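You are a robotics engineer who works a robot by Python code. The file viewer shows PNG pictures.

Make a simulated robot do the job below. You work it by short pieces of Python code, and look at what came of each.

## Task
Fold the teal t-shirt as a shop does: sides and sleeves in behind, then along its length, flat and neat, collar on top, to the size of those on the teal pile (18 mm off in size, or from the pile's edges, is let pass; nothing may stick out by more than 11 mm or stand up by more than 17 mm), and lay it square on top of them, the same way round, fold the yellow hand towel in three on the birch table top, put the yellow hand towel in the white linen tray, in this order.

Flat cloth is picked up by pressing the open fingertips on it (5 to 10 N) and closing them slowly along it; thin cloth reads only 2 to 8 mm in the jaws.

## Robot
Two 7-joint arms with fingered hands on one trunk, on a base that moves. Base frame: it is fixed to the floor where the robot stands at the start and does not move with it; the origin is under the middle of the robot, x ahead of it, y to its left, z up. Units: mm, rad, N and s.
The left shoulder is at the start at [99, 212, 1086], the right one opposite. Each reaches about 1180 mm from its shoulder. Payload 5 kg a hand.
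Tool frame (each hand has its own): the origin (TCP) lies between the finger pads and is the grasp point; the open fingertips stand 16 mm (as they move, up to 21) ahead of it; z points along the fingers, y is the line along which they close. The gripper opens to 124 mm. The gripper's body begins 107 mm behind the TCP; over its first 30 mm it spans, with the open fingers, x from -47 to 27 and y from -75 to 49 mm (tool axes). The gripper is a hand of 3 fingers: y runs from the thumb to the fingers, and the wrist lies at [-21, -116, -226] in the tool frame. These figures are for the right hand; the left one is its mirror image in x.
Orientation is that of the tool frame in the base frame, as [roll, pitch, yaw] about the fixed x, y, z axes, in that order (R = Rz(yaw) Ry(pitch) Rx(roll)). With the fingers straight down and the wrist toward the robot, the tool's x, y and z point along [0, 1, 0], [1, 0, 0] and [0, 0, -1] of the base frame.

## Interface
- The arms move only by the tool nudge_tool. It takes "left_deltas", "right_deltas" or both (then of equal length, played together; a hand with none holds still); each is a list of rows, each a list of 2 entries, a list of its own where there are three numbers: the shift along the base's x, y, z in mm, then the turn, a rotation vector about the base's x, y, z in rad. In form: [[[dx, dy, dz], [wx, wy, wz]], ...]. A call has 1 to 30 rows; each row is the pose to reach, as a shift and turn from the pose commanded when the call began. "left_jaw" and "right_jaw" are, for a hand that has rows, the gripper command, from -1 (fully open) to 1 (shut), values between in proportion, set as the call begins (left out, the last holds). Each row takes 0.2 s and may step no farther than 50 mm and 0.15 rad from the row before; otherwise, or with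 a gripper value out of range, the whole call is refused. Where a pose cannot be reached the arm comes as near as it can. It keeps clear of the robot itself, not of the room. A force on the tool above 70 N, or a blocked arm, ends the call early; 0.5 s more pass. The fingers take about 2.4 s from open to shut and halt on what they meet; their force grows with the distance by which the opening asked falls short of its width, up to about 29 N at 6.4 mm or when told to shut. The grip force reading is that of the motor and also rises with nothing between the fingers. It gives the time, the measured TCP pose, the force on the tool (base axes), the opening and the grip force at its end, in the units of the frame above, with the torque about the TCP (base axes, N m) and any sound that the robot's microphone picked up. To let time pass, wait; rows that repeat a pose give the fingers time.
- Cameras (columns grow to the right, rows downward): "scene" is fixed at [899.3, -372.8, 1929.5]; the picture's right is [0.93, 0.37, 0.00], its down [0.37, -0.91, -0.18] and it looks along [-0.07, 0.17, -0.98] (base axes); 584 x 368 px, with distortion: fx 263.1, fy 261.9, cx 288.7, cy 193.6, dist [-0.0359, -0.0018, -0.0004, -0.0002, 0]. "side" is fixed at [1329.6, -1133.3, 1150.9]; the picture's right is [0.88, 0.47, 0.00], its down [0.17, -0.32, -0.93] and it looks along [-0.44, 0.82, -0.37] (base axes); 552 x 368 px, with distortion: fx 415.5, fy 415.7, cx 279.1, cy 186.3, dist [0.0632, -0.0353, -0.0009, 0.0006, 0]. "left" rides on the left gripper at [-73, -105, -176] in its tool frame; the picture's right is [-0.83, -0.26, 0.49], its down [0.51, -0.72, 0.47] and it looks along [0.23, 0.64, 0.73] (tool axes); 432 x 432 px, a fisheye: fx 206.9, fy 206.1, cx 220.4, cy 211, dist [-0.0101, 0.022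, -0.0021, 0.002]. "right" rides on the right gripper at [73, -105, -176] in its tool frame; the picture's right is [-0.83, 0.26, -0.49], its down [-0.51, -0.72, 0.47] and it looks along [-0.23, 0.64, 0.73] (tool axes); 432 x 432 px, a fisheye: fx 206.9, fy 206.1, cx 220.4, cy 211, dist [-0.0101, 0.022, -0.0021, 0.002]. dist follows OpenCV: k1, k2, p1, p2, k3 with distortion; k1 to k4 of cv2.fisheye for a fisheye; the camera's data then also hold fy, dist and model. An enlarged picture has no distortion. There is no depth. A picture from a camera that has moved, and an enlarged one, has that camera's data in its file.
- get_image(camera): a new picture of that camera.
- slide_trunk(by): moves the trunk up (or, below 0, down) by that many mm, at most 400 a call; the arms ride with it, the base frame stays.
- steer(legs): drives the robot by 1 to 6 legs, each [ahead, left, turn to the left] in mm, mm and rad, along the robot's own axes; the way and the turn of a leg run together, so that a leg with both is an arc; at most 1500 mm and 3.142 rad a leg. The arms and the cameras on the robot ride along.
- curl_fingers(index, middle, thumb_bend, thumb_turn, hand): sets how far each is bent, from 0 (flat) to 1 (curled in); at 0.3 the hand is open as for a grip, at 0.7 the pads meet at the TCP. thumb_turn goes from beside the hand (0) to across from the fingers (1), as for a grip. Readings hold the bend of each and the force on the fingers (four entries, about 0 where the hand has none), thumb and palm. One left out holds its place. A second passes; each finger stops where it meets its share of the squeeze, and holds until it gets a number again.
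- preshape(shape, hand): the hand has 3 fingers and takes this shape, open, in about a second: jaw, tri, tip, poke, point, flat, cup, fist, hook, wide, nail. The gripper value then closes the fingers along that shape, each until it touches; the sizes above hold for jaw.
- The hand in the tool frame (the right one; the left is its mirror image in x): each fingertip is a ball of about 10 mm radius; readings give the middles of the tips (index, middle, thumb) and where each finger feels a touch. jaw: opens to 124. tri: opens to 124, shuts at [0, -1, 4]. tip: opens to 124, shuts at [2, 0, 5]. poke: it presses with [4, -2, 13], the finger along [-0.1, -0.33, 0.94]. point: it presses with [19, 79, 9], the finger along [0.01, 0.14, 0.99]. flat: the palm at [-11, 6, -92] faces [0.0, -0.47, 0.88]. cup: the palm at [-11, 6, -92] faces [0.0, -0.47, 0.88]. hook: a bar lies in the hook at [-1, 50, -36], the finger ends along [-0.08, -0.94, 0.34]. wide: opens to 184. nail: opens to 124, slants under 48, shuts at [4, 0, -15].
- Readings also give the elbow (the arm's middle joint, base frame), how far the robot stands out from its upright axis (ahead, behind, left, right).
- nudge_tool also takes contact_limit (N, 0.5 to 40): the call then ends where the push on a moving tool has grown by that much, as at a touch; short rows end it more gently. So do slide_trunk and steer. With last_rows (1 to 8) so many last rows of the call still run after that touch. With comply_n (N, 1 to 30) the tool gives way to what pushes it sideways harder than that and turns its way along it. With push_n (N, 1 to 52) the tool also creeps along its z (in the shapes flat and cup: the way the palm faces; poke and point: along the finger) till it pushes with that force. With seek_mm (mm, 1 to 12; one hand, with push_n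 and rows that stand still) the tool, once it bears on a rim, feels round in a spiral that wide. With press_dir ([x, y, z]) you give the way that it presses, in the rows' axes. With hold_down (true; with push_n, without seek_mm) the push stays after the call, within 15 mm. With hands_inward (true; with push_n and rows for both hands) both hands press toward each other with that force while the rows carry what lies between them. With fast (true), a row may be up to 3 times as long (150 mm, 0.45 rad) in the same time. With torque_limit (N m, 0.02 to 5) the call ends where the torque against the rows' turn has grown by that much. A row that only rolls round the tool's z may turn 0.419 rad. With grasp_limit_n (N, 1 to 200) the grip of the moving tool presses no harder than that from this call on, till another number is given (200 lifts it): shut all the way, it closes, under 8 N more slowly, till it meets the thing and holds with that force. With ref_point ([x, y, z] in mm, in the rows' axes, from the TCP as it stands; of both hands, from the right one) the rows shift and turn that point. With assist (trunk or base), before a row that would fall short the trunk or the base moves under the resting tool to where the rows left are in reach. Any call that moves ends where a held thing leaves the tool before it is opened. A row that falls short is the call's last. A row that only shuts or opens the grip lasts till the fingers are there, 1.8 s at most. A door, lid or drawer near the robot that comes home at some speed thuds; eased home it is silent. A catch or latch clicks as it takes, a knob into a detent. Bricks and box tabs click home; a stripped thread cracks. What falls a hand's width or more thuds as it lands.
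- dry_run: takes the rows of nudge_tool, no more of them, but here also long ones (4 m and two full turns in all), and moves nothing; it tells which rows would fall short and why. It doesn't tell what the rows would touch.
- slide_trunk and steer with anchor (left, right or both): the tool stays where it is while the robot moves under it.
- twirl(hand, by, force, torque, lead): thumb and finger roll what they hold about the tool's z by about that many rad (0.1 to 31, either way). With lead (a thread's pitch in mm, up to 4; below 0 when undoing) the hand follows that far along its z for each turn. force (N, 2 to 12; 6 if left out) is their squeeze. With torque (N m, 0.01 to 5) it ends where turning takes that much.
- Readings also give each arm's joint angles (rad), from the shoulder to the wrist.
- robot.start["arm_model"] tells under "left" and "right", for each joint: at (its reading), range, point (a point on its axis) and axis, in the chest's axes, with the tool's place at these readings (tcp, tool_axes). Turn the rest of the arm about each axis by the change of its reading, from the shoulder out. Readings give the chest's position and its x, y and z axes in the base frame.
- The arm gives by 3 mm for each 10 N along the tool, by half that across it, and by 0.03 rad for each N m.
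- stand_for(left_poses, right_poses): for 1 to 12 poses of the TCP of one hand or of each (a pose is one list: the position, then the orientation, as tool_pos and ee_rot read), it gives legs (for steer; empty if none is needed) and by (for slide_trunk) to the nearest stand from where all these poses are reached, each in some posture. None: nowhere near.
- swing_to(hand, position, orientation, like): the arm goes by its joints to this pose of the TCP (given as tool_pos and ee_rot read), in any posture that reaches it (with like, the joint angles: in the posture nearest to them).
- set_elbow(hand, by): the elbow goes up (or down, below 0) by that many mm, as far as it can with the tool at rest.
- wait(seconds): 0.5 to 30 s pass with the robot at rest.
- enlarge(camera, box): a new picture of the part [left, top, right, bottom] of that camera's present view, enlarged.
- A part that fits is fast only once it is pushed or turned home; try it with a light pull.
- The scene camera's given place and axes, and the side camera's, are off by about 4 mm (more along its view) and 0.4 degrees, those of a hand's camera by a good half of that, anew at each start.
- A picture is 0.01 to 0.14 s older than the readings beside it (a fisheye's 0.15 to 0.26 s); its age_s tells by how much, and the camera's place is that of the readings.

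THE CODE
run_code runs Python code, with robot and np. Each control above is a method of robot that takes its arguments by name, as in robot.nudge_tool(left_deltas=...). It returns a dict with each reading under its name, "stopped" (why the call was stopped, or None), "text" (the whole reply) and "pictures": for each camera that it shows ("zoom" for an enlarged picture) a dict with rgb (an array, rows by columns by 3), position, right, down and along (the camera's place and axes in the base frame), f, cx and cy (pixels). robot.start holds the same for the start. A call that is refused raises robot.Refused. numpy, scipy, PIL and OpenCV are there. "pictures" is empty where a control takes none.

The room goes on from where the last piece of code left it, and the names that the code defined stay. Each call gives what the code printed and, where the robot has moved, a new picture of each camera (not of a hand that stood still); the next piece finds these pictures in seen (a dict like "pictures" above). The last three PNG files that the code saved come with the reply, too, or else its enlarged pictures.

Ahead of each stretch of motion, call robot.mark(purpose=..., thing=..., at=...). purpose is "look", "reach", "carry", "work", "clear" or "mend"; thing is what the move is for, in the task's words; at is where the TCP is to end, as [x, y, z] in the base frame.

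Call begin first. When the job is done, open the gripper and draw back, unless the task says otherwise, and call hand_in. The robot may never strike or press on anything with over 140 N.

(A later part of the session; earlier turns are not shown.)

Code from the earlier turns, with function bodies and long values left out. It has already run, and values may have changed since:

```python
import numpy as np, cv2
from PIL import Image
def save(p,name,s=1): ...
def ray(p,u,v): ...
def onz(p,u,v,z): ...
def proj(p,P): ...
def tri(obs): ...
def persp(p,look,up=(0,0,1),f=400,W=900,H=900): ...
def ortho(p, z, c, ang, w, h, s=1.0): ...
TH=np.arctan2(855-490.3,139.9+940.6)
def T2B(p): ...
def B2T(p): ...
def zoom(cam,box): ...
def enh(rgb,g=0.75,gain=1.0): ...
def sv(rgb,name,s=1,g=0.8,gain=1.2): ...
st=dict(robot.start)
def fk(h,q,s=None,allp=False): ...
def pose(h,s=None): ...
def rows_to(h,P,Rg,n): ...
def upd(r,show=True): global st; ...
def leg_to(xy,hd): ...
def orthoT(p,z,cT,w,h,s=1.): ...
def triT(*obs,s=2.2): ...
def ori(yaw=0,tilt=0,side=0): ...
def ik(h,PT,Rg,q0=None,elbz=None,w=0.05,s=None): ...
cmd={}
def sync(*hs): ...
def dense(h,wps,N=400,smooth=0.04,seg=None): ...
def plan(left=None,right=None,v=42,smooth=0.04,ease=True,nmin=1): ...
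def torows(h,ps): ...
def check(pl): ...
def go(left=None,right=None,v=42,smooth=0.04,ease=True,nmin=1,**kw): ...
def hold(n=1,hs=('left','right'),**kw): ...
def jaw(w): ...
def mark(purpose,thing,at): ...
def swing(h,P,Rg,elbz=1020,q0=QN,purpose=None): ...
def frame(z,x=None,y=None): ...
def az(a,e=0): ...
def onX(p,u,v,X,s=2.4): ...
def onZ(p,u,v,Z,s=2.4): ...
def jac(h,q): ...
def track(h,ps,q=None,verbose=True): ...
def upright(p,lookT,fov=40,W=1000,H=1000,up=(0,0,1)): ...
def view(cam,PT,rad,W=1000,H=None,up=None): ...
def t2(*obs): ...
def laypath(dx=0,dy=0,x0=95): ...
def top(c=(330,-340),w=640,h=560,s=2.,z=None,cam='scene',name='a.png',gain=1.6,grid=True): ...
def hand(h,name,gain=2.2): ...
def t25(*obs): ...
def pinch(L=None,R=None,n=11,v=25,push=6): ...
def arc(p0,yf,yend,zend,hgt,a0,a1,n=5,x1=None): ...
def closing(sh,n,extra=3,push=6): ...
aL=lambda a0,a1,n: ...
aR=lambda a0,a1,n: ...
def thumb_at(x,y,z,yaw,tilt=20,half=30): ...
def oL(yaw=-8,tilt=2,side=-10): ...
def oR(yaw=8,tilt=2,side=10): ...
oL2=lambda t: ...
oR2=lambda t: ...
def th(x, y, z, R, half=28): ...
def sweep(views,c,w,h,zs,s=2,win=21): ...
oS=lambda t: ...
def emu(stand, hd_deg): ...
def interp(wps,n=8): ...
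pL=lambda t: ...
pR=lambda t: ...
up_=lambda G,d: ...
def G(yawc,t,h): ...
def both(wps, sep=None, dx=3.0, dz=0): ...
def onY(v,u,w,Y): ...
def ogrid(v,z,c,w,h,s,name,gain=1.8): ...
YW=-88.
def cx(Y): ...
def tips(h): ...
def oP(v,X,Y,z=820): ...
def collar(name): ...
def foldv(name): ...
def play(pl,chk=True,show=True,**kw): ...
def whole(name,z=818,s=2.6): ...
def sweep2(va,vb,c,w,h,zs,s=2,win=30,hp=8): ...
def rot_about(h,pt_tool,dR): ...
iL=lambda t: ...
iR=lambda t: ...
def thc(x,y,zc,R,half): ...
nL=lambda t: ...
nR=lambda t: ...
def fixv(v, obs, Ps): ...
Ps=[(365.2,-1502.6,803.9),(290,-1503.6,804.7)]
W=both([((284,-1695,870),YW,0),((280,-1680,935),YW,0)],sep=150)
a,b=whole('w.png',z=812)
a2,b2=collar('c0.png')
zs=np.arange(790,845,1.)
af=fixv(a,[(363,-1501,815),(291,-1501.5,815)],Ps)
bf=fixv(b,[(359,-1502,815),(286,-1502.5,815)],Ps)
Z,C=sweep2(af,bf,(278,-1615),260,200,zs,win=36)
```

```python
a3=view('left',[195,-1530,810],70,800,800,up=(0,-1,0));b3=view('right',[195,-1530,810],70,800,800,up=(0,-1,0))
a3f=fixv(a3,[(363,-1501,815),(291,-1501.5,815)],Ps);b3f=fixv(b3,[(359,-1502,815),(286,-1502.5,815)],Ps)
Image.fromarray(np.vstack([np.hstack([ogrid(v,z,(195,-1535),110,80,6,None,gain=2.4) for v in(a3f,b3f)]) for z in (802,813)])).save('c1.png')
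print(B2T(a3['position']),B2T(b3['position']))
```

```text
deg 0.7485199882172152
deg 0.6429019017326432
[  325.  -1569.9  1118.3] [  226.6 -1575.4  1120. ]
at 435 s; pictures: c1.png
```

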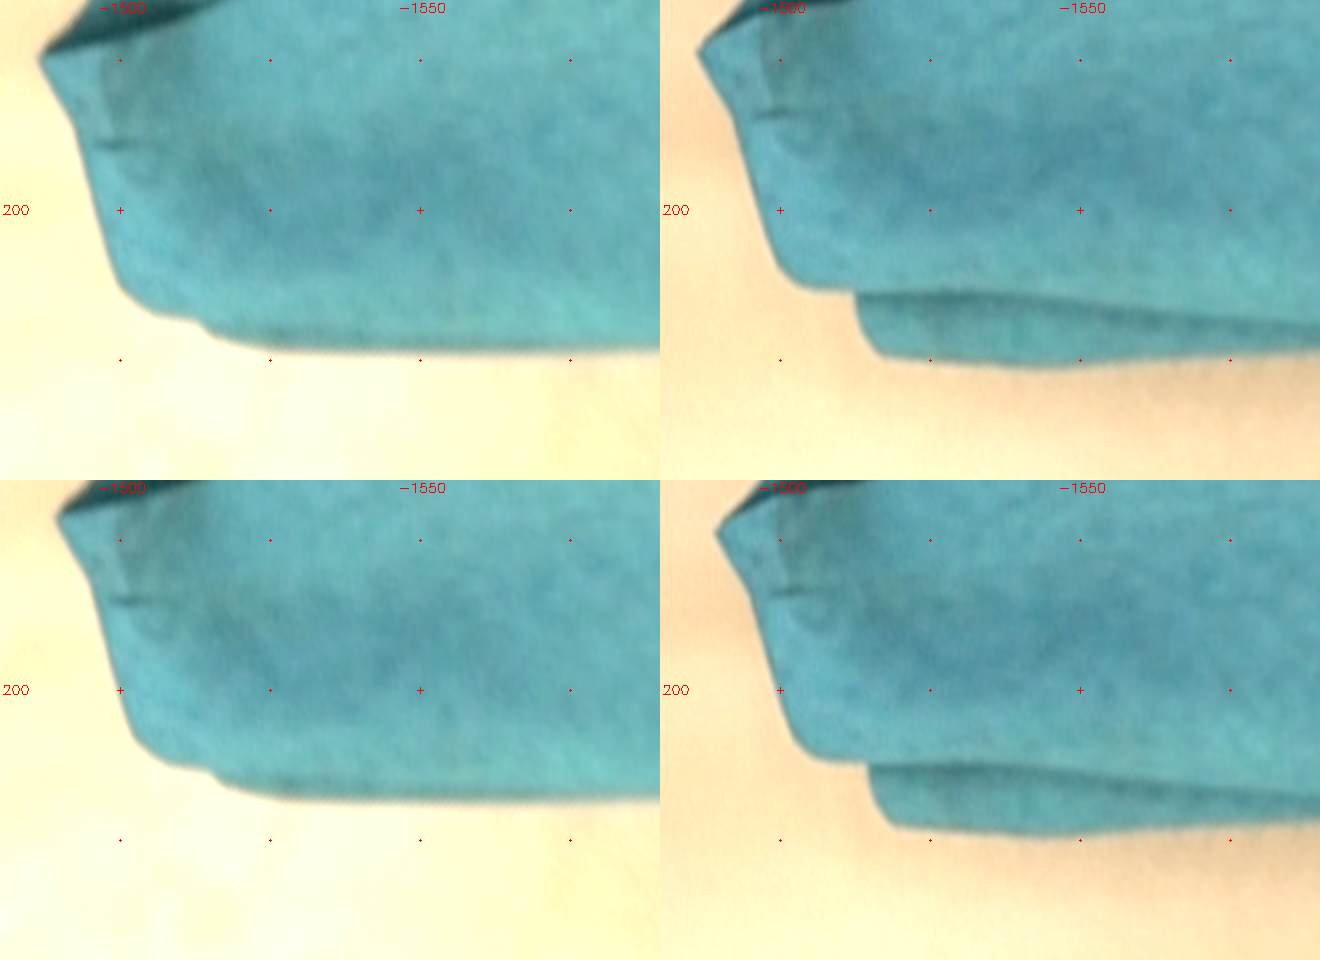

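```python
mark('work','teal t-shirt',[272,-1560,830])
W=both([((281,-1570,875),YW,0),((281,-1556,833),YW,0)],sep=128)
go(**W,v=30,show=False)
print(st['left_force'],st['right_force'],tips('left'),tips('right'))
hold(3,push_n=1,show=False)
print(st['left_force'],st['right_force'],tips('left'),tips('right'),B2T(pose('left')[0]),B2T(pose('right')[0]),cmd['left'][0])
a,b=whole('w.png',z=812)
```

```text
[-0.5, -0.3, 0.8] [-0.6, -0.1, 0.7] [[329.0, -1580.0, 827.0], [352.0, -1588.0, 825.0], [355.0, -1518.0, 831.0]] [[236.0, -1584.0, 825.0], [215.0, -1592.0, 823.0], [206.0, -1525.0, 830.0]]
[0.2, 0.5, -0.1] [-0.1, 0.1, 0.3] [[329.0, -1580.0, 826.0], [352.0, -1588.0, 824.0], [355.0, -1519.0, 830.0]] [[236.0, -1585.0, 826.0], [215.0, -1592.0, 823.0], [206.0, -1525.0, 830.0]] [  346.  -1552.3   832.4] [  217.1 -1556.8   831.5] [  346.  -1552.3   832.4]
at 438 s; pictures: scene, right, left, side, w.png
```

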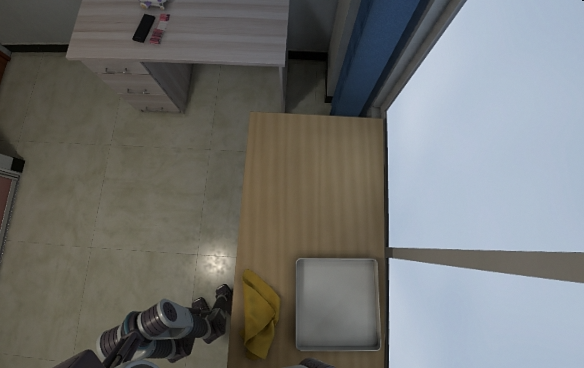

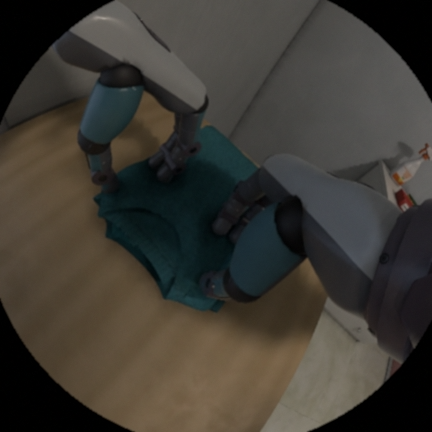

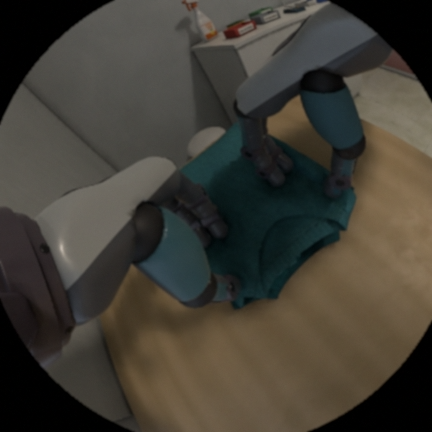

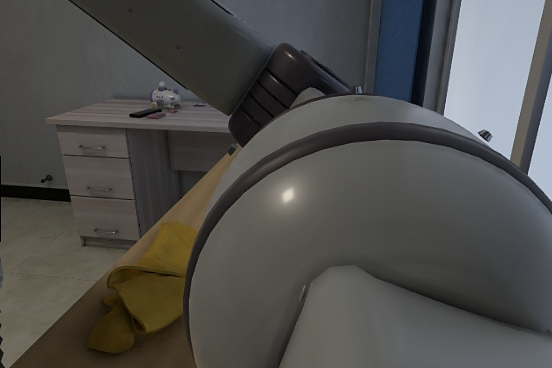

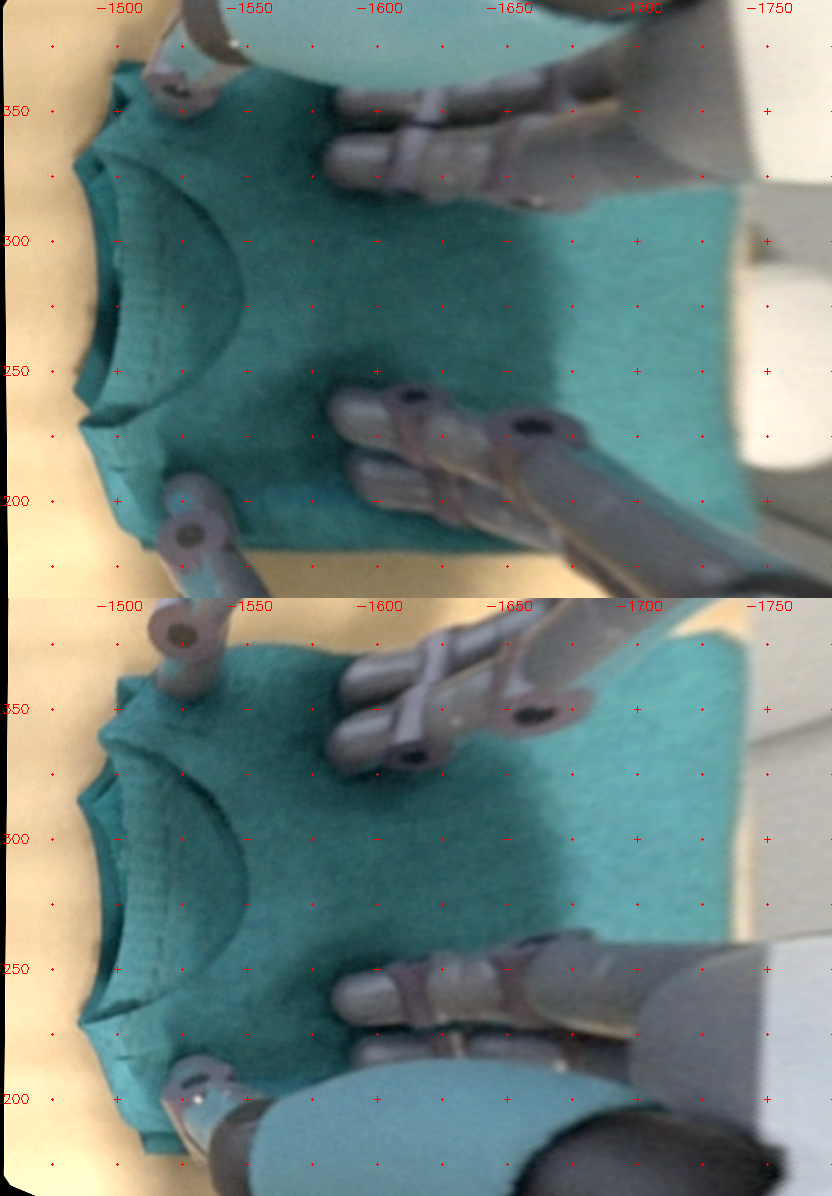

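```python
a0,b0=collar('c0.png')
pl={h:[(cmd[h][0]+np.array(d),cmd[h][1]) for d in ([0,0,-2],[-3,0,-2.5],[-6,0,-2.5],[-8,0,-2.5])] for h in('left','right')}
play(pl,chk=False,show=False)
print(st['left_force'],st['right_force'],B2T(pose('left')[0]),B2T(pose('right')[0]))
a2,b2=collar('c1.png')
```

```text
[0.4, 0.0, 0.2] [1.6, 0.9, 2.4] [  337.4 -1551.6   829.9] [  210.  -1557.6   828.8]
at 440 s; pictures: scene, right, left, side, c0.png, c1.png
```

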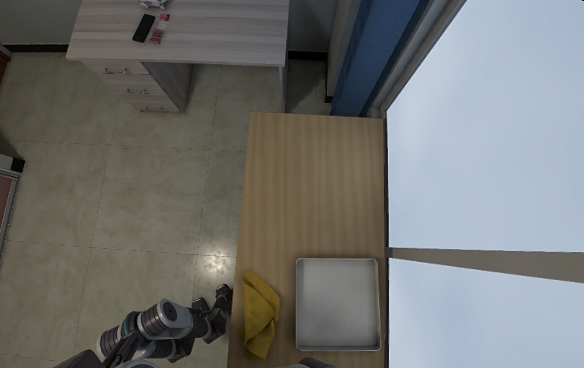

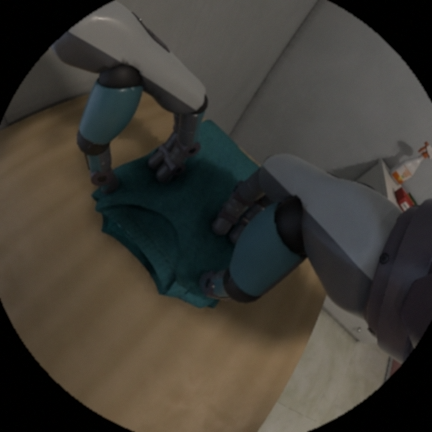

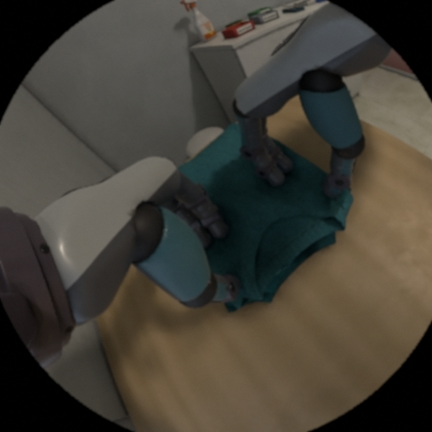

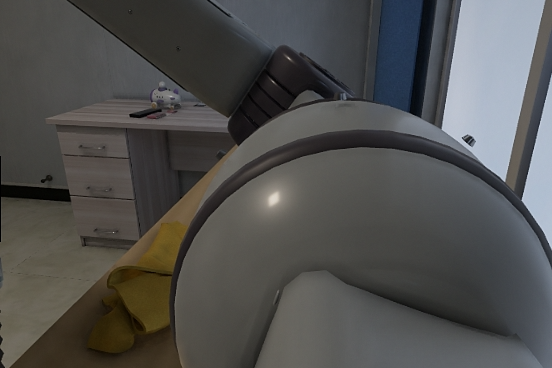

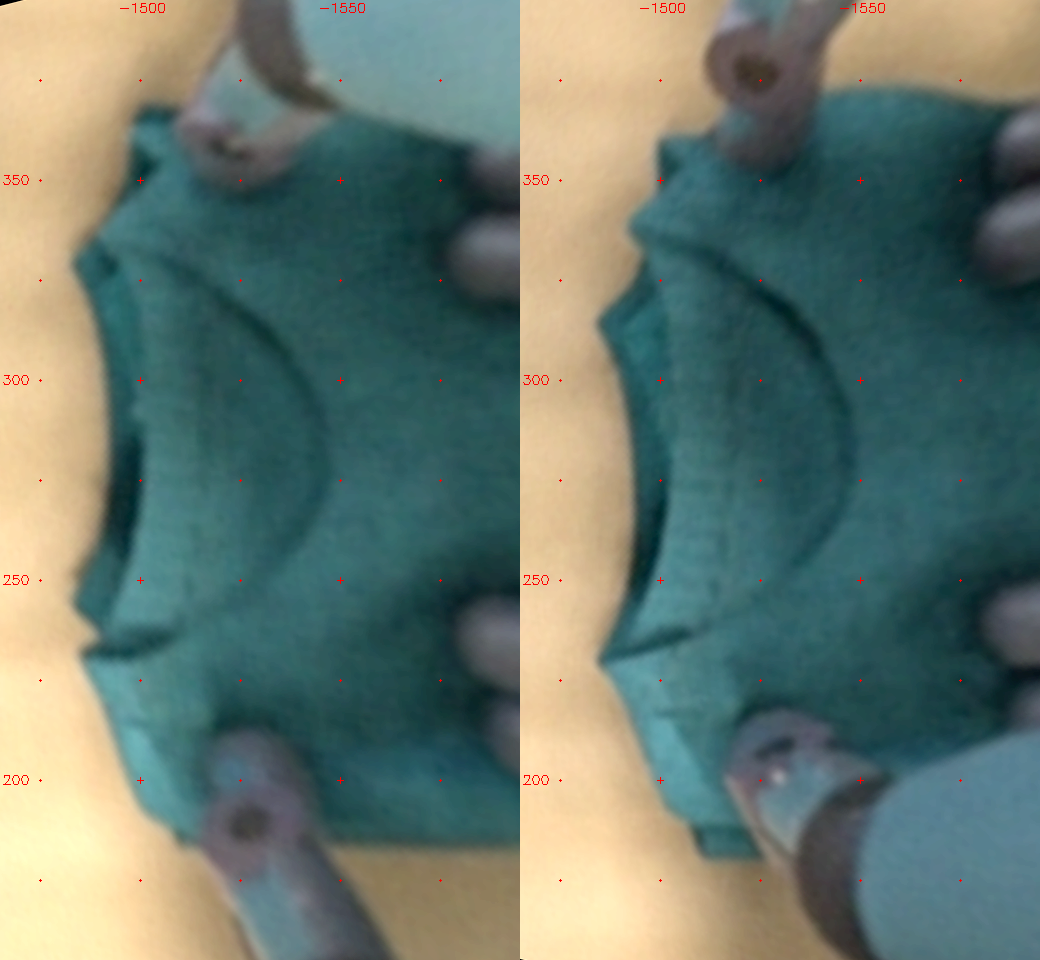

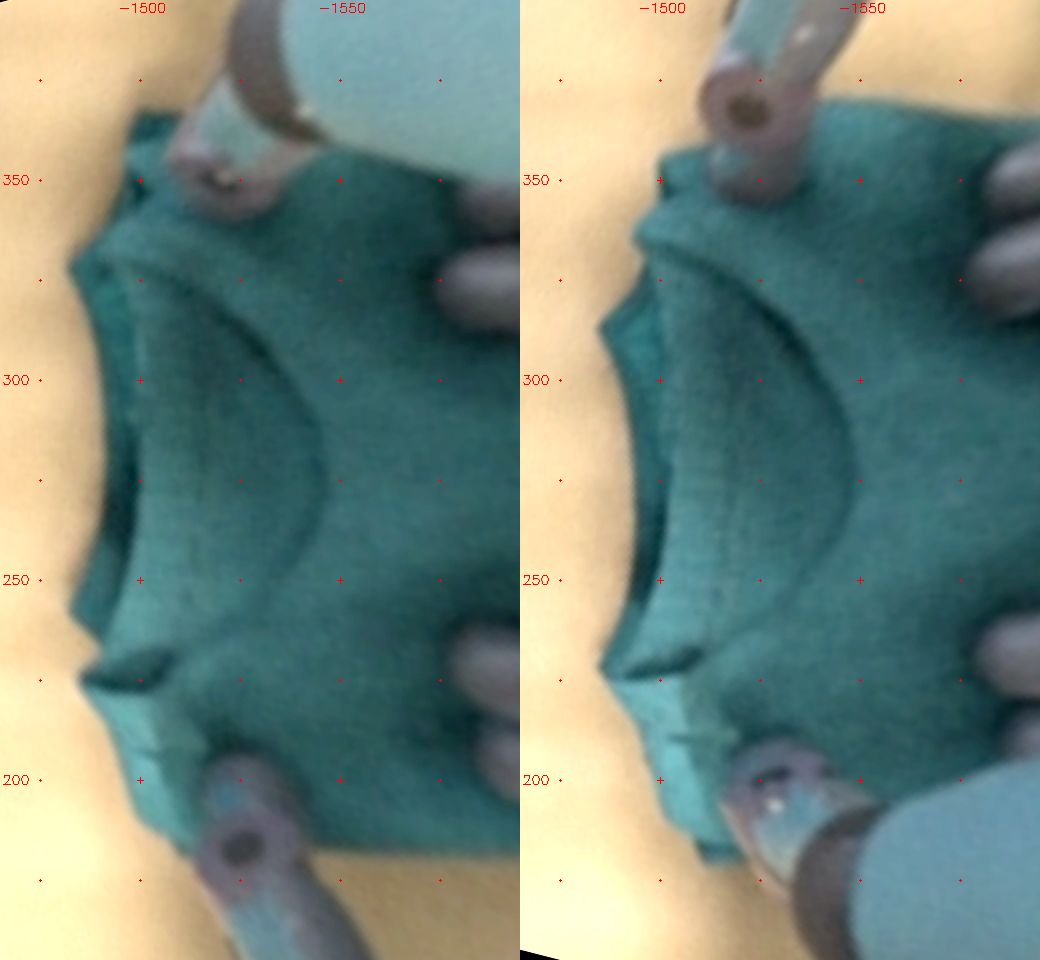

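```python
pl={'left':[(cmd['left'][0]+np.array(d),cmd['left'][1]) for d in ([-2,0,1.5],[-4,0,1.5],[-5,0,1.5],[-5,0,1.5])],
    'right':[(cmd['right'][0]+np.array(d),cmd['right'][1]) for d in ([-2.5,0,1],[-5,0,1],[-7,0,1],[-7,0,1])]}
play(pl,chk=False,show=False)
print(st['left_force'],st['right_force'])
mark('clear','teal t-shirt',[272,-1640,940])
go(left=[up_(cmd['left'],40),both([((272,-1650,940),YW,0)],sep=170)['left'][0]],right=[up_(cmd['right'],40),both([((272,-1650,940),YW,0)],sep=170)['right'][0]],v=30,show=False)
a,b=whole('w.png',z=812);a2,b2=collar('c0.png')
```

```text
[0.3, 0.9, 0.6] [0.2, 0.4, 0.9]
at 443 s; pictures: scene, right, left, side, w.png, c0.png
```

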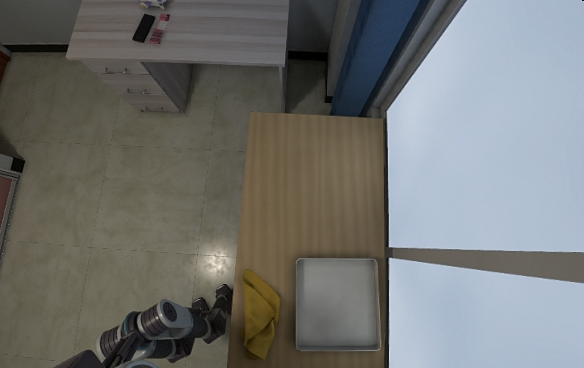

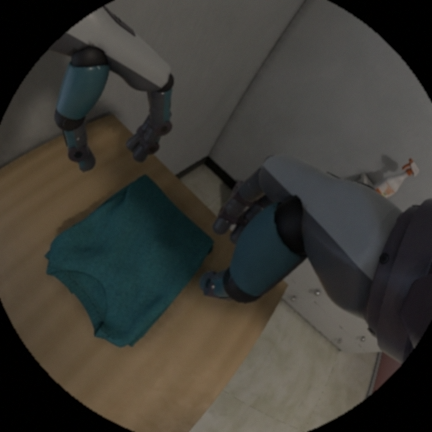

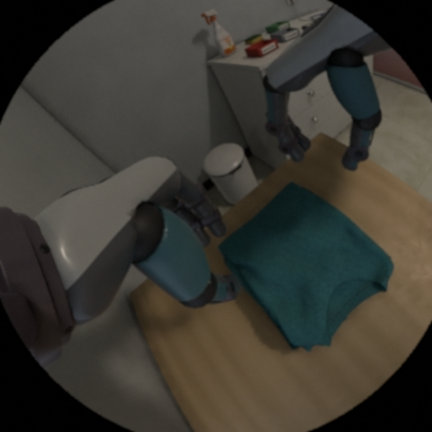

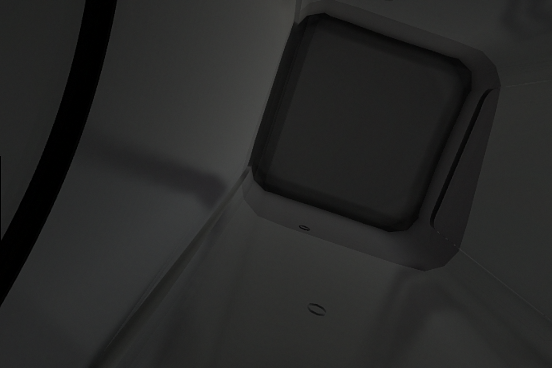

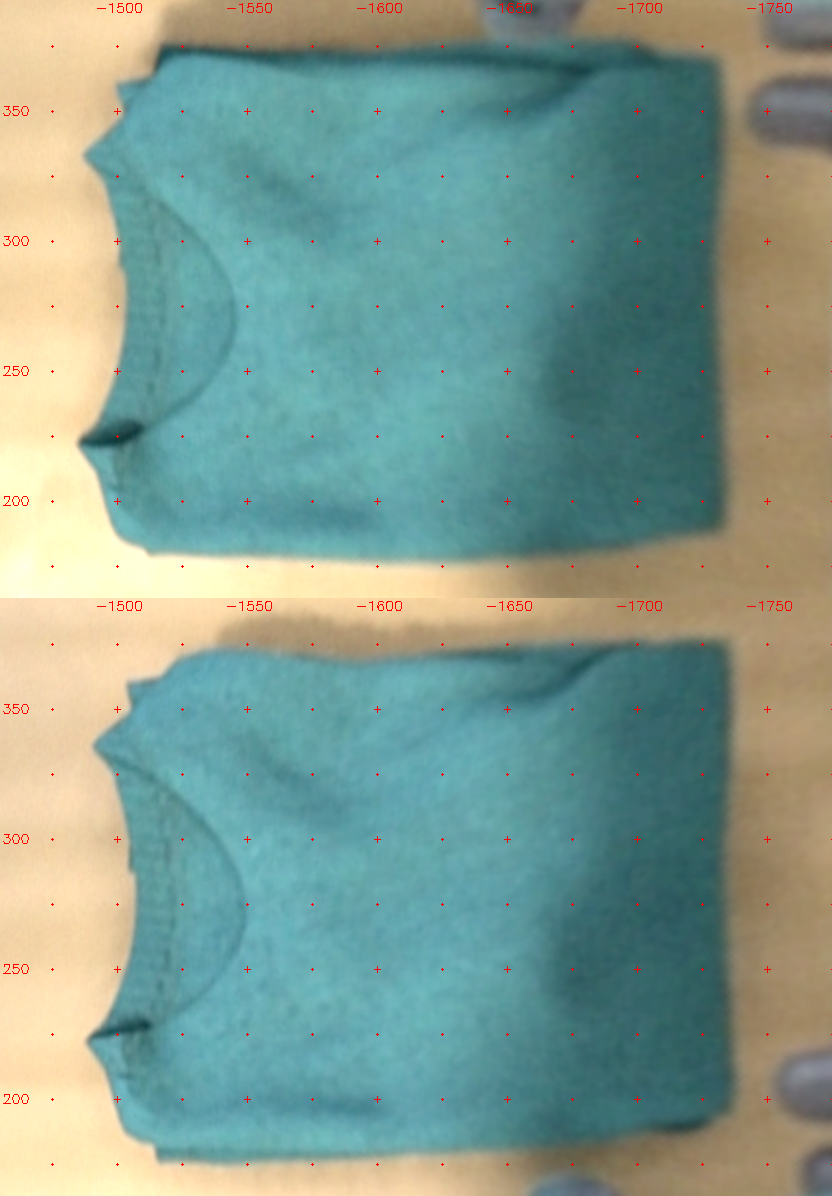

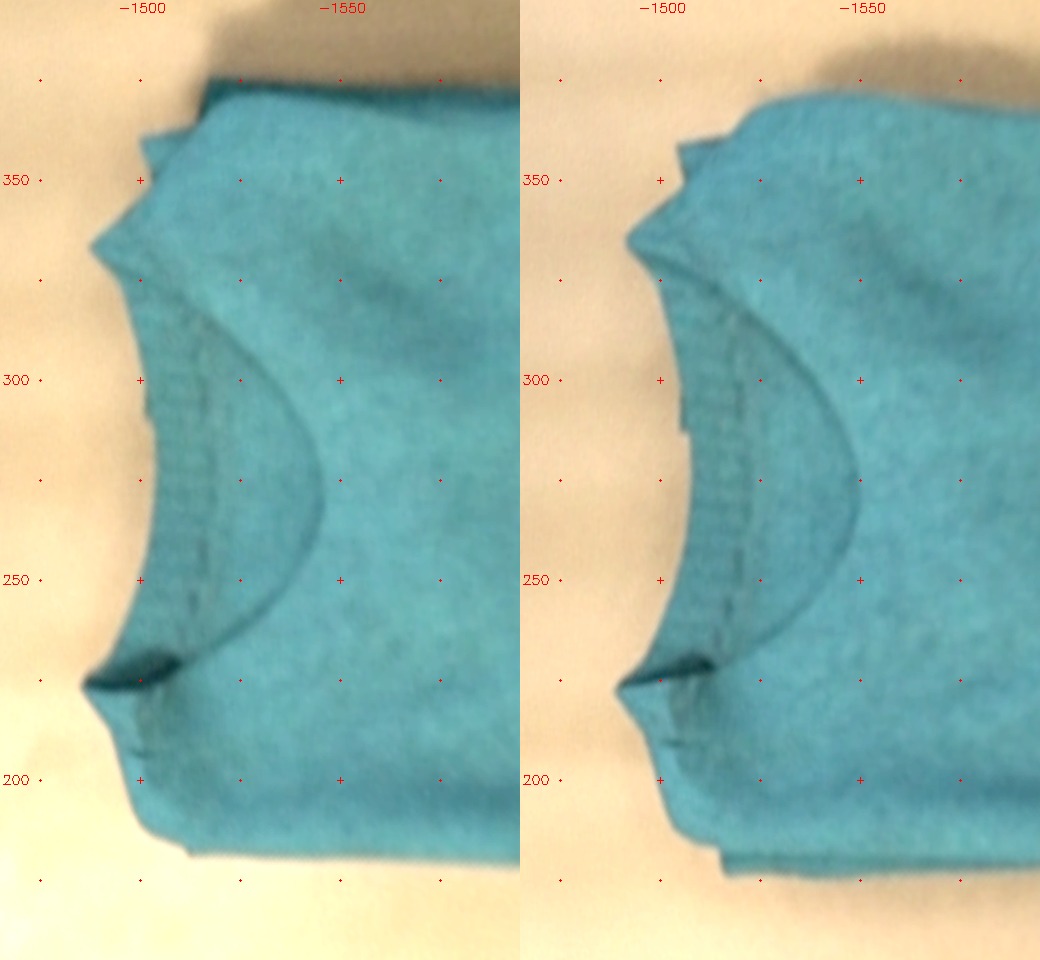

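```python
Ps2=[(363,-1502.6,803.9),(288,-1503.6,804.7)]
af=fixv(a,[(360,-1500,815),(291,-1501,815)],Ps2);bf=fixv(b,[(359,-1504.5,815),(287,-1505,815)],Ps2)
Z,C=sweep2(af,bf,(278,-1615),260,200,zs,win=36)
print('   ',np.arange(-1485-10,-1745,-18))
for i,row in enumerate(np.where(C>0.3,Z,0)[20::36,20::36].round().astype(int)): print(368-18*i,row)
top((130,-890),460,300,2.8,770,'scene','t.png')
```

```text
deg 0.6834477650225061
deg 0.23966780879480484
    [-1495 -1513 -1531 -1549 -1567 -1585 -1603 -1621 -1639 -1657 -1675 -1693 -1711 -1729]
368 [806 801 790 829 835 830 802 807 809 812 817 816 816 820]
350 [814 808   0   0 813 812 811 812 814 818 823 820 820 805]
332 [815 816 819 818 815 813 815 816 821 824 826 828 844 804]
314 [814 815 817 818 817 815 817 819 821 821 823 825 844 843]
296 [805 808 815 816 819 819 818 818 819 820 823 827 844 827]
278 [805 805 805 813 817 819 818 819 819 824 825 826 844 800]
260 [811 810 807 812 817 819 819 820 822 824 824 844 844 802]
242 [811 811 810 813 816 818 819 821 822 824 824 802 828 803]
224 [812 813 811 813 815 816 818 819 820 820 821 826 844 805]
206 [808 812 810 812 814 815 816 819 820 821 821 821 844 827]
188 [807 807 836 840 842 843 812 821 820 821 819 819 814 817]
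at 443 s; pictures: t.png
```

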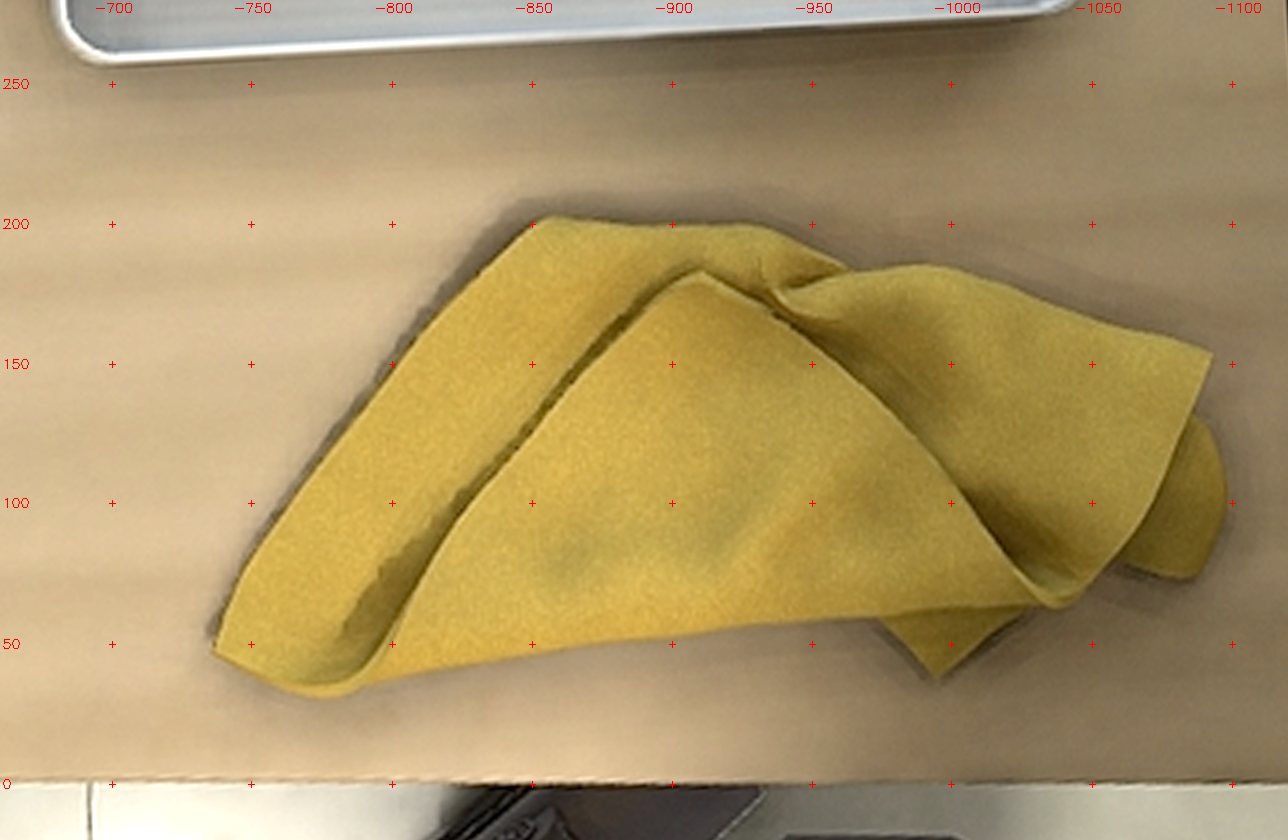

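```python
def trial(stand,hd):
    f,g=emu(stand,hd)
    seq={'left':[((70,-750,950),ori(-20,0,0)),((62,-752,776),ori(-20,0,0)),((130,-700,1000),ori(-5,10,0)),((200,-600,1270),ori(0,30,0)),((520,-320,1230),ori(0,30,0)),((330,-320,1000),ori(0,15,0)),((130,-320,790),ori(0,15,0)),((400,-320,790),ori(0,-10,0)),((560,-320,776),ori(0,0,0)),((270,-320,790),ori(0,15,0)),((440,-740,800),ori(0,0,0))],
     'right':[((160,-895,950),ori(47,0,0)),((160,-895,790),ori(47,0,0)),((150,-900,1000),ori(15,10,0)),((200,-840,1270),ori(0,30,0)),((520,-560,1230),ori(0,30,0)),((330,-560,1000),ori(0,15,0)),((130,-560,790),ori(0,15,0)),((400,-560,790),ori(0,-10,0)),((560,-560,776),ori(0,0,0)),((270,-560,790),ori(0,15,0)),((440,-980,800),ori(0,0,0))]}
    for h in seq:
        q=np.array(st[h+'_joint angles'])
        for P,R_ in seq[h]:
            p,r_=f(P,R_);q,e,el=ik(h,p,r_,q0=q,elbz=1100)
            print(h,P,round(e,1),g(el).round(),np.round(q,2))
trial((-350,-620),0)
```

```text
left (70, -750, 950) 0.0 [  83. -269. 1099.] [ 1.3  0.4 -1.6  2.3  0.4 -1.7  1.4]
left (62, -752, 776) 0.0 [  86. -279. 1100.] [ 1.4  0.3 -1.9  2.1  0.2 -1.4  1.7]
left (130, -700, 1000) 0.0 [  73. -245. 1100.] [ 1.3  0.4 -1.5  2.4  0.3 -1.9  1.5]
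left (200, -600, 1270) 6.5 [ 100. -174. 1270.] [ 1.7  0.6 -1.1  2.5  0.5 -2.   1.4]
left (520, -320, 1230) 0.0 [  -2. -127. 1101.] [ 1.1  0.7 -0.4  1.8  0.5 -1.2  0.5]
left (330, -320, 1000) 0.0 [-170.  -16. 1100.] [ 0.7  1.  -0.5  2.1  0.5 -1.2  0.8]
left (130, -320, 790) 0.0 [-336.    8. 1100.] [ 0.1  1.1 -0.5  2.3 -0.2 -0.9  1.3]
left (400, -320, 790) 0.0 [ -54.  -80. 1099.] [ 1.1  0.8 -1.1  1.5  0.8 -1.1  0.7]
left (560, -320, 776) 0.0 [  32. -170. 1100.] [ 1.2  0.6 -1.1  1.1  0.8 -0.8  0.5]
left (270, -320, 790) 0.0 [-208.   -4. 1100.] [ 0.6  1.1 -0.9  2.   0.  -0.8  1.3]
left (440, -740, 800) 0.0 [ 102. -343. 1100.] [ 1.4  0.2 -1.5  1.3  0.5 -1.2  1.3]
right (160, -895, 950) 0.0 [ -256. -1251.  1100.] [ 0.4  1.1 -0.2  2.2  1.2 -1.1 -0.1]
right (160, -895, 790) 0.0 [ -255. -1251.  1100.] [ 0.4  1.1 -0.6  2.   1.  -0.8 -0.2]
right (150, -900, 1000) 0.0 [ -308. -1255.  1100.] [ 0.1  1.1 -0.   2.5  0.7 -1.1  0.6]
right (200, -840, 1270) 41.3 [  -37. -1152.  1100.] [ 1.1  0.8 -0.3  2.5  0.6 -1.8  0.8]
right (520, -560, 1230) 0.0 [ 107. -873. 1100.] [ 1.3  0.1 -0.7  1.7 -0.  -1.5  0.7]
right (330, -560, 1000) 0.0 [   72. -1007.  1100.] [ 1.3  0.4 -1.3  2.   0.2 -1.6  1.3]
right (130, -560, 790) 0.0 [  78. -991. 1100.] [ 1.4  0.4 -2.   2.1 -0.  -1.7  2. ]
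right (400, -560, 790) 0.0 [  92. -952. 1100.] [ 1.3  0.3 -1.4  1.4  0.6 -1.2  1.2]
right (560, -560, 776) 0.0 [ 108. -853. 1100.] [ 1.3  0.1 -1.3  0.9  0.5 -0.9  1. ]
right (270, -560, 790) 0.0 [   72. -1006.  1100.] [ 1.3  0.4 -1.8  1.9  0.  -1.4  1.8]
right (440, -980, 800) 0.0 [  -74. -1181.  1101.] [ 1.   0.9 -1.   1.5  0.7 -0.9  0.7]
at 443 s; pictures: none, as the robot has not moved
```

```python
f,g=emu((-350,-620),0)
Lp=f((75,-745,975),ori(-20,0,0));Rp=f((165,-905,975),ori(40,0,0));print(Lp[0],Rp[0])
pl=plan(left=[Lp],right=[Rp],v=45)
print(check(pl));track('left',pl['left']);track('right',pl['right']);print(len(pl['left']))
```

```text
[ -141.  -1504.5   975. ] [ -228.4 -1666.    975. ]
(True, 'every row is in reach\nleft fingertips at the last pose, as now bent (base frame): [[848.0, -1364.0, 971.0], [868.0, -1351.0, 971.0], [820.0, -1302.0, 972.0]]\nright fingertips at the last pose, as now bent (base frame): [[838.0, -1503.0, 971.0], [840.0, -1527.0, 971.0], [772.0, -1512.0, 972.0]]')
left end q [0.93, 0.28, -1.15, 2.36, 0.22, -1.91, 0.99] elb [  174. -1191.   963.] min elb z 963 max err 0.0
right end q [1.01, 1.41, -0.99, 2.28, 1.18, -0.82, 0.21] elb [ -771. -1547.  1263.] min elb z 1062 max err 0.0
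14
at 443 s; pictures: scene, side
```

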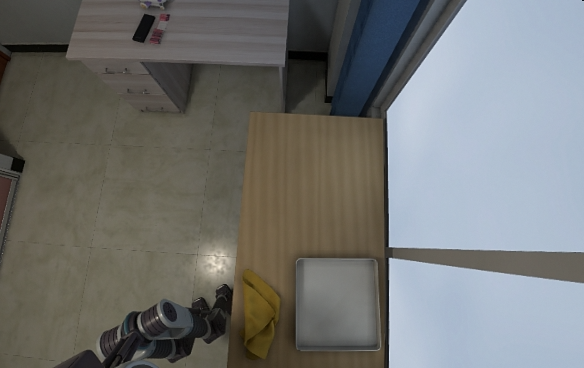

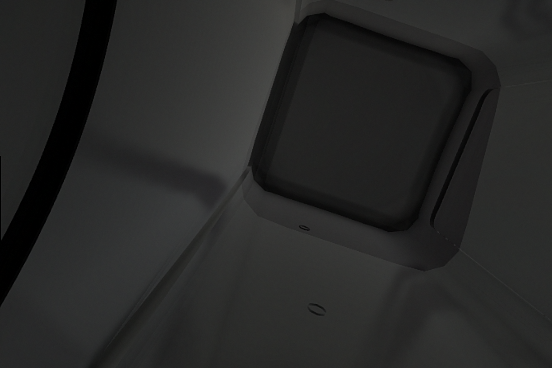

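```python
mark('clear','teal t-shirt',Lp[0])
play(pl,chk=False)
vs=view('side',[120,-900,775],230,1400,900);sv(vs['rgb'],'s.png',1,gain=1.8)
vt=view('scene',[120,-910,775],230,1200,1200)
```

```text
t 445.9 stopped: None
  left T [ -140.7 -1505.7   976.4] F [-0.2  0.5 -0.1] w 45.9 gf 0.1 ff [0.0, 0.0, 0.1, 0.0, 0.0, 0.0] elb [  172. -1192.   961.] q [0.93, 0.27, -1.14, 2.36, 0.22, -1.91, 0.98]
  right T [ -230.  -1667.2   978. ] F [ 0.1 -0.2 -0.8] w 46.2 gf 0.0 ff [0.0, 0.0, 0.1, 0.0, 0.0, 0.0] elb [ -773. -1545.  1261.] q [1.0, 1.41, -0.96, 2.28, 1.18, -0.82, 0.2]
  | left joints allow a turn about the tool's z of: [4.538, -0.175] | right joints allow a turn about the tool's z of: [1.571, -3.491] | stops so far: 1, the hardest at 94 N
at 446 s; pictures: scene, right, left, side, s.png
```

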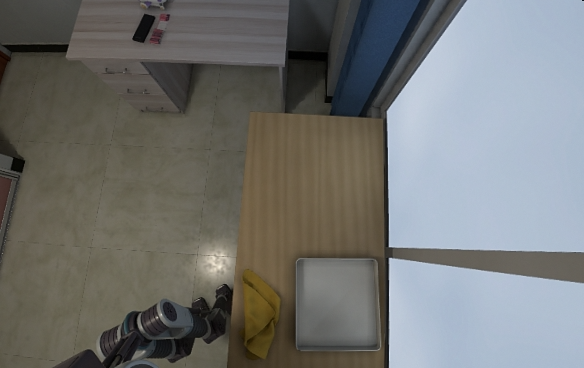

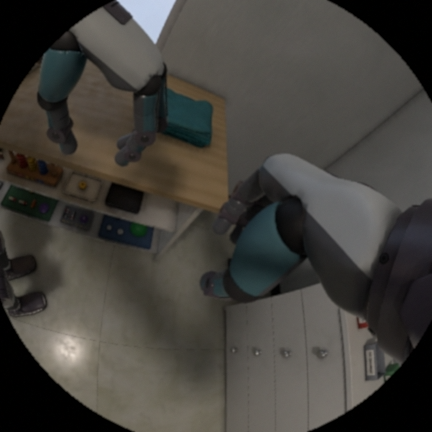

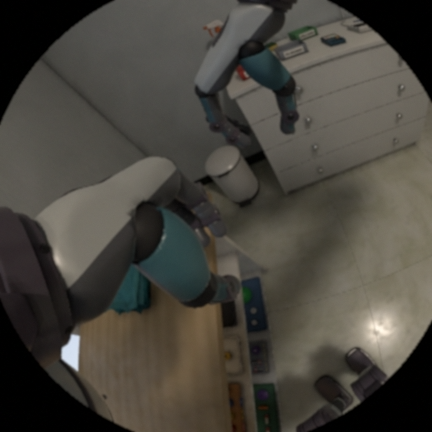

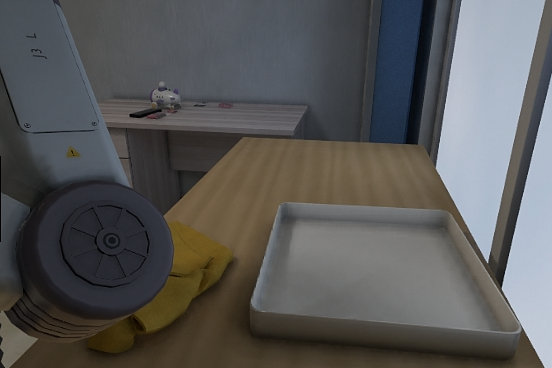

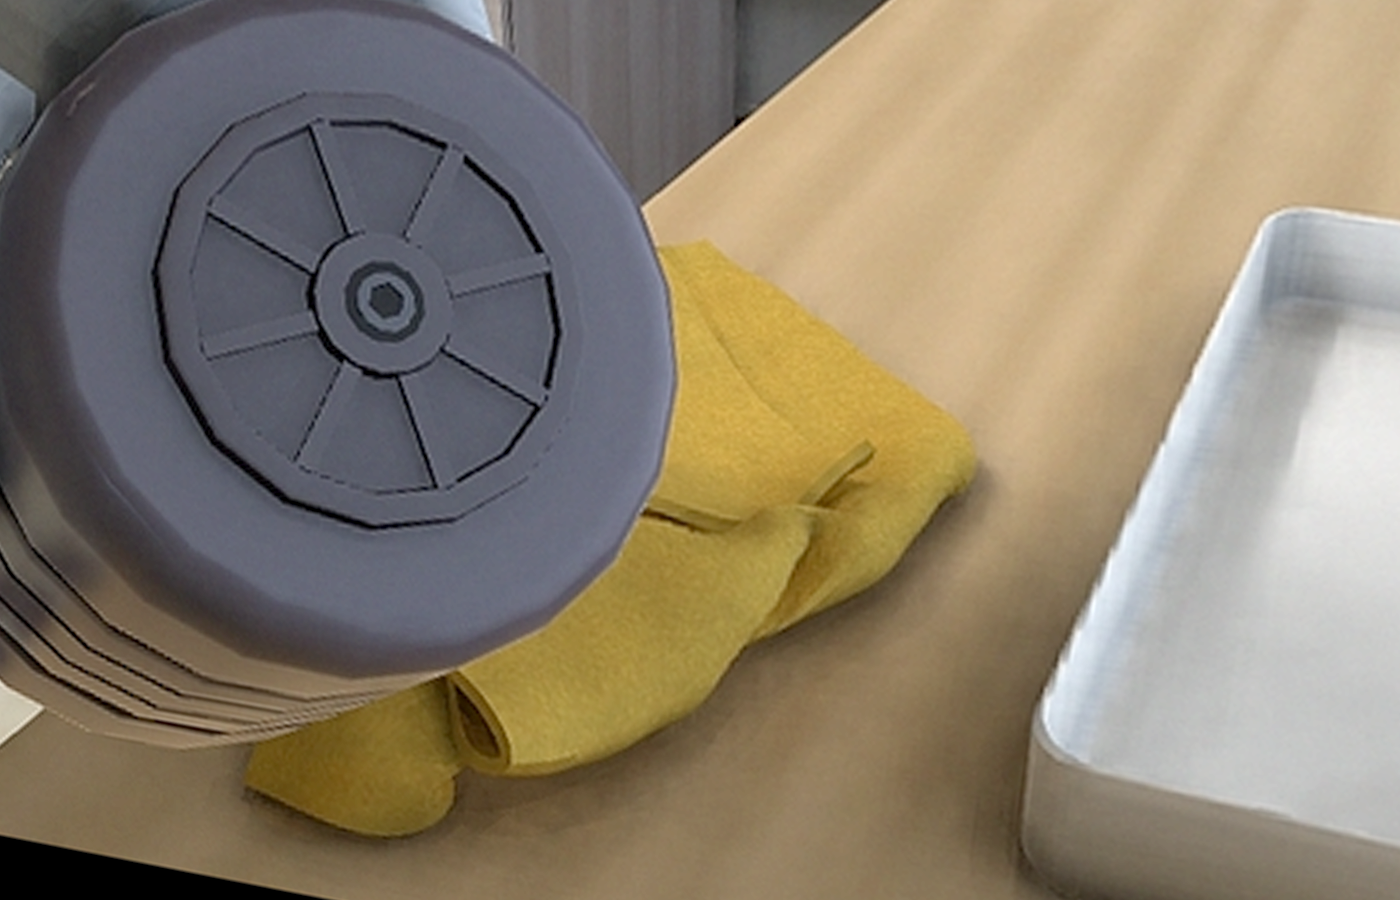

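```python
v=view('right',[270,-1615,800],170,1400,700);sv(v['rgb'],'p.png',1,gain=2.4)
q=proj(vt,T2B([[183,-910,770]]))[0]
print('B',t2((vs,866,441),(vt,q[0],q[1])))
q=proj(vt,T2B([[153,-1093,770]]))[0]
print('C',t2((vs,510,755),(vt,q[0],q[1])))
q=proj(vt,T2B([[201,-855,770]]))[0]
print('E',t2((vs,972,440),(vt,q[0],q[1])))
```

```text
B (array([ 181.7, -904.3,  795.5]), [2.3, 2.3])
C (array([  153.4, -1084.5,   791.8]), [1.0, 1.0])
E (array([ 199.8, -854.5,  774.1]), [1.3, 1.3])
at 446 s; pictures: p.png
```

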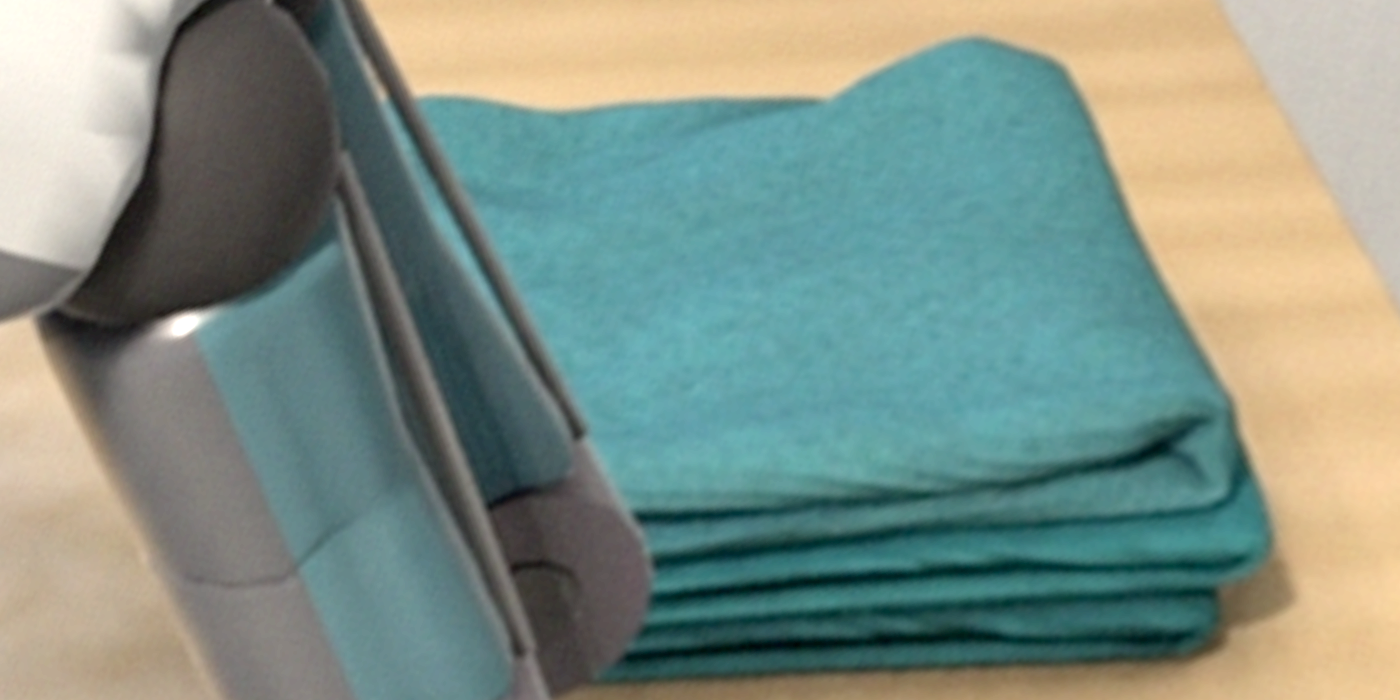

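```python
def onX(v,u,w,X):
    p1=onZ(v,u,w,800,s=1);c=B2T(v['position']);return c+(p1-c)*(X-c[0])/(p1[0]-c[0])
print(B2T(v['position']))
for X in (345,360,372): print(X,onX(v,975,38,X),onX(v,700,99,X),onX(v,440,96,X))
for X in (185,192): print(X,onX(v,1200,395,X),onX(v,1230,495,X),onX(v,1190,655,X),onX(v,900,465,X),onX(v,900,540,X),onX(v,900,662,X))
```

```text
[ -306.5 -1565.1  1152.9]
345 [  345.  -1693.1   845.1] [  345.  -1621.5   830.6] [  345.  -1554.2   834.3]
360 [  360. -1696.   838.] [  360.  -1622.8   823.2] [  360. -1554.   827.]
372 [  372.  -1698.4   832.3] [  372.  -1623.8   817.2] [  372.  -1553.8   821.1]
185 [  185.  -1714.5   835.2] [  185.  -1723.7   808.9] [  185.  -1718.9   765.4] [  185.  -1650.6   820.9] [  185.  -1651.3   801.3] [  185.  -1652.6   767.8]
192 [  192.  -1716.7   830.7] [  192. -1726.   804.] [  192.  -1721.1   759.9] [  192.  -1651.8   816.2] [  192.  -1652.6   796.3] [  192.  -1653.8   762.3]
at 446 s; pictures: none, as the robot has not moved
```

```python
mark('reach','yellow hand towel',[120,-825,975])
l1=leg_to(T2B([-318,-860,0]),TH-np.radians(29))
sv_=st['robot x, y, heading'];st['robot x, y, heading']=[*T2B([-318,-860,0])[:2],TH-np.radians(29)]
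l2=leg_to(T2B([-350,-620,0]),TH);st['robot x, y, heading']=sv_
print(l1,l2)
r=robot.steer(legs=[l1,l2]);upd(r);sync()
x,y,h=st['robot x, y, heading'];print(B2T([x,y,0]),np.degrees(h-TH))
vs=view('side',[120,-900,775],230,1400,900);sv(vs['rgb'],'s.png',1,gain=1.8)
a=view('left',[120,-850,775],200,1000,1000,up=(1,0,0));b=view('right',[120,-850,775],200,1000,1000,up=(1,0,0))
Image.fromarray(np.hstack([enh(a['rgb'],0.8,2.),enh(b['rgb'],0.8,2.)])).save('ab.png')
```

```text
[-192.7954337718699, 121.20332049378223, 0.5023763362300724] [-92.05136784688943, 226.7559963518974, 0.5061454830783556]
t 450.3 stopped: None
  left T [  75.3 -743.7  975.7] F [-0.4  0.8  0.2] w 45.9 gf 0.0 ff [0.1, 0.0, 0.1, 0.1, 0.0, 0.0] elb [ -19. -309.  957.] q [0.93, 0.27, -1.14, 2.36, 0.22, -1.91, 0.98]
  right T [ 162.7 -905.4  976.9] F [-0.5  0.   0.3] w 46.2 gf 0.1 ff [0.1, 0.0, 0.0, 0.0, 0.0, 0.1] elb [ -233. -1296.  1261.] q [1.0, 1.4, -0.96, 2.27, 1.18, -0.83, 0.2]
  | stops so far: 1, the hardest at 94 N
[-350.5 -616.2    0. ] -0.6028558391721827
at 450 s; pictures: scene, right, left, side, s.png, ab.png
```

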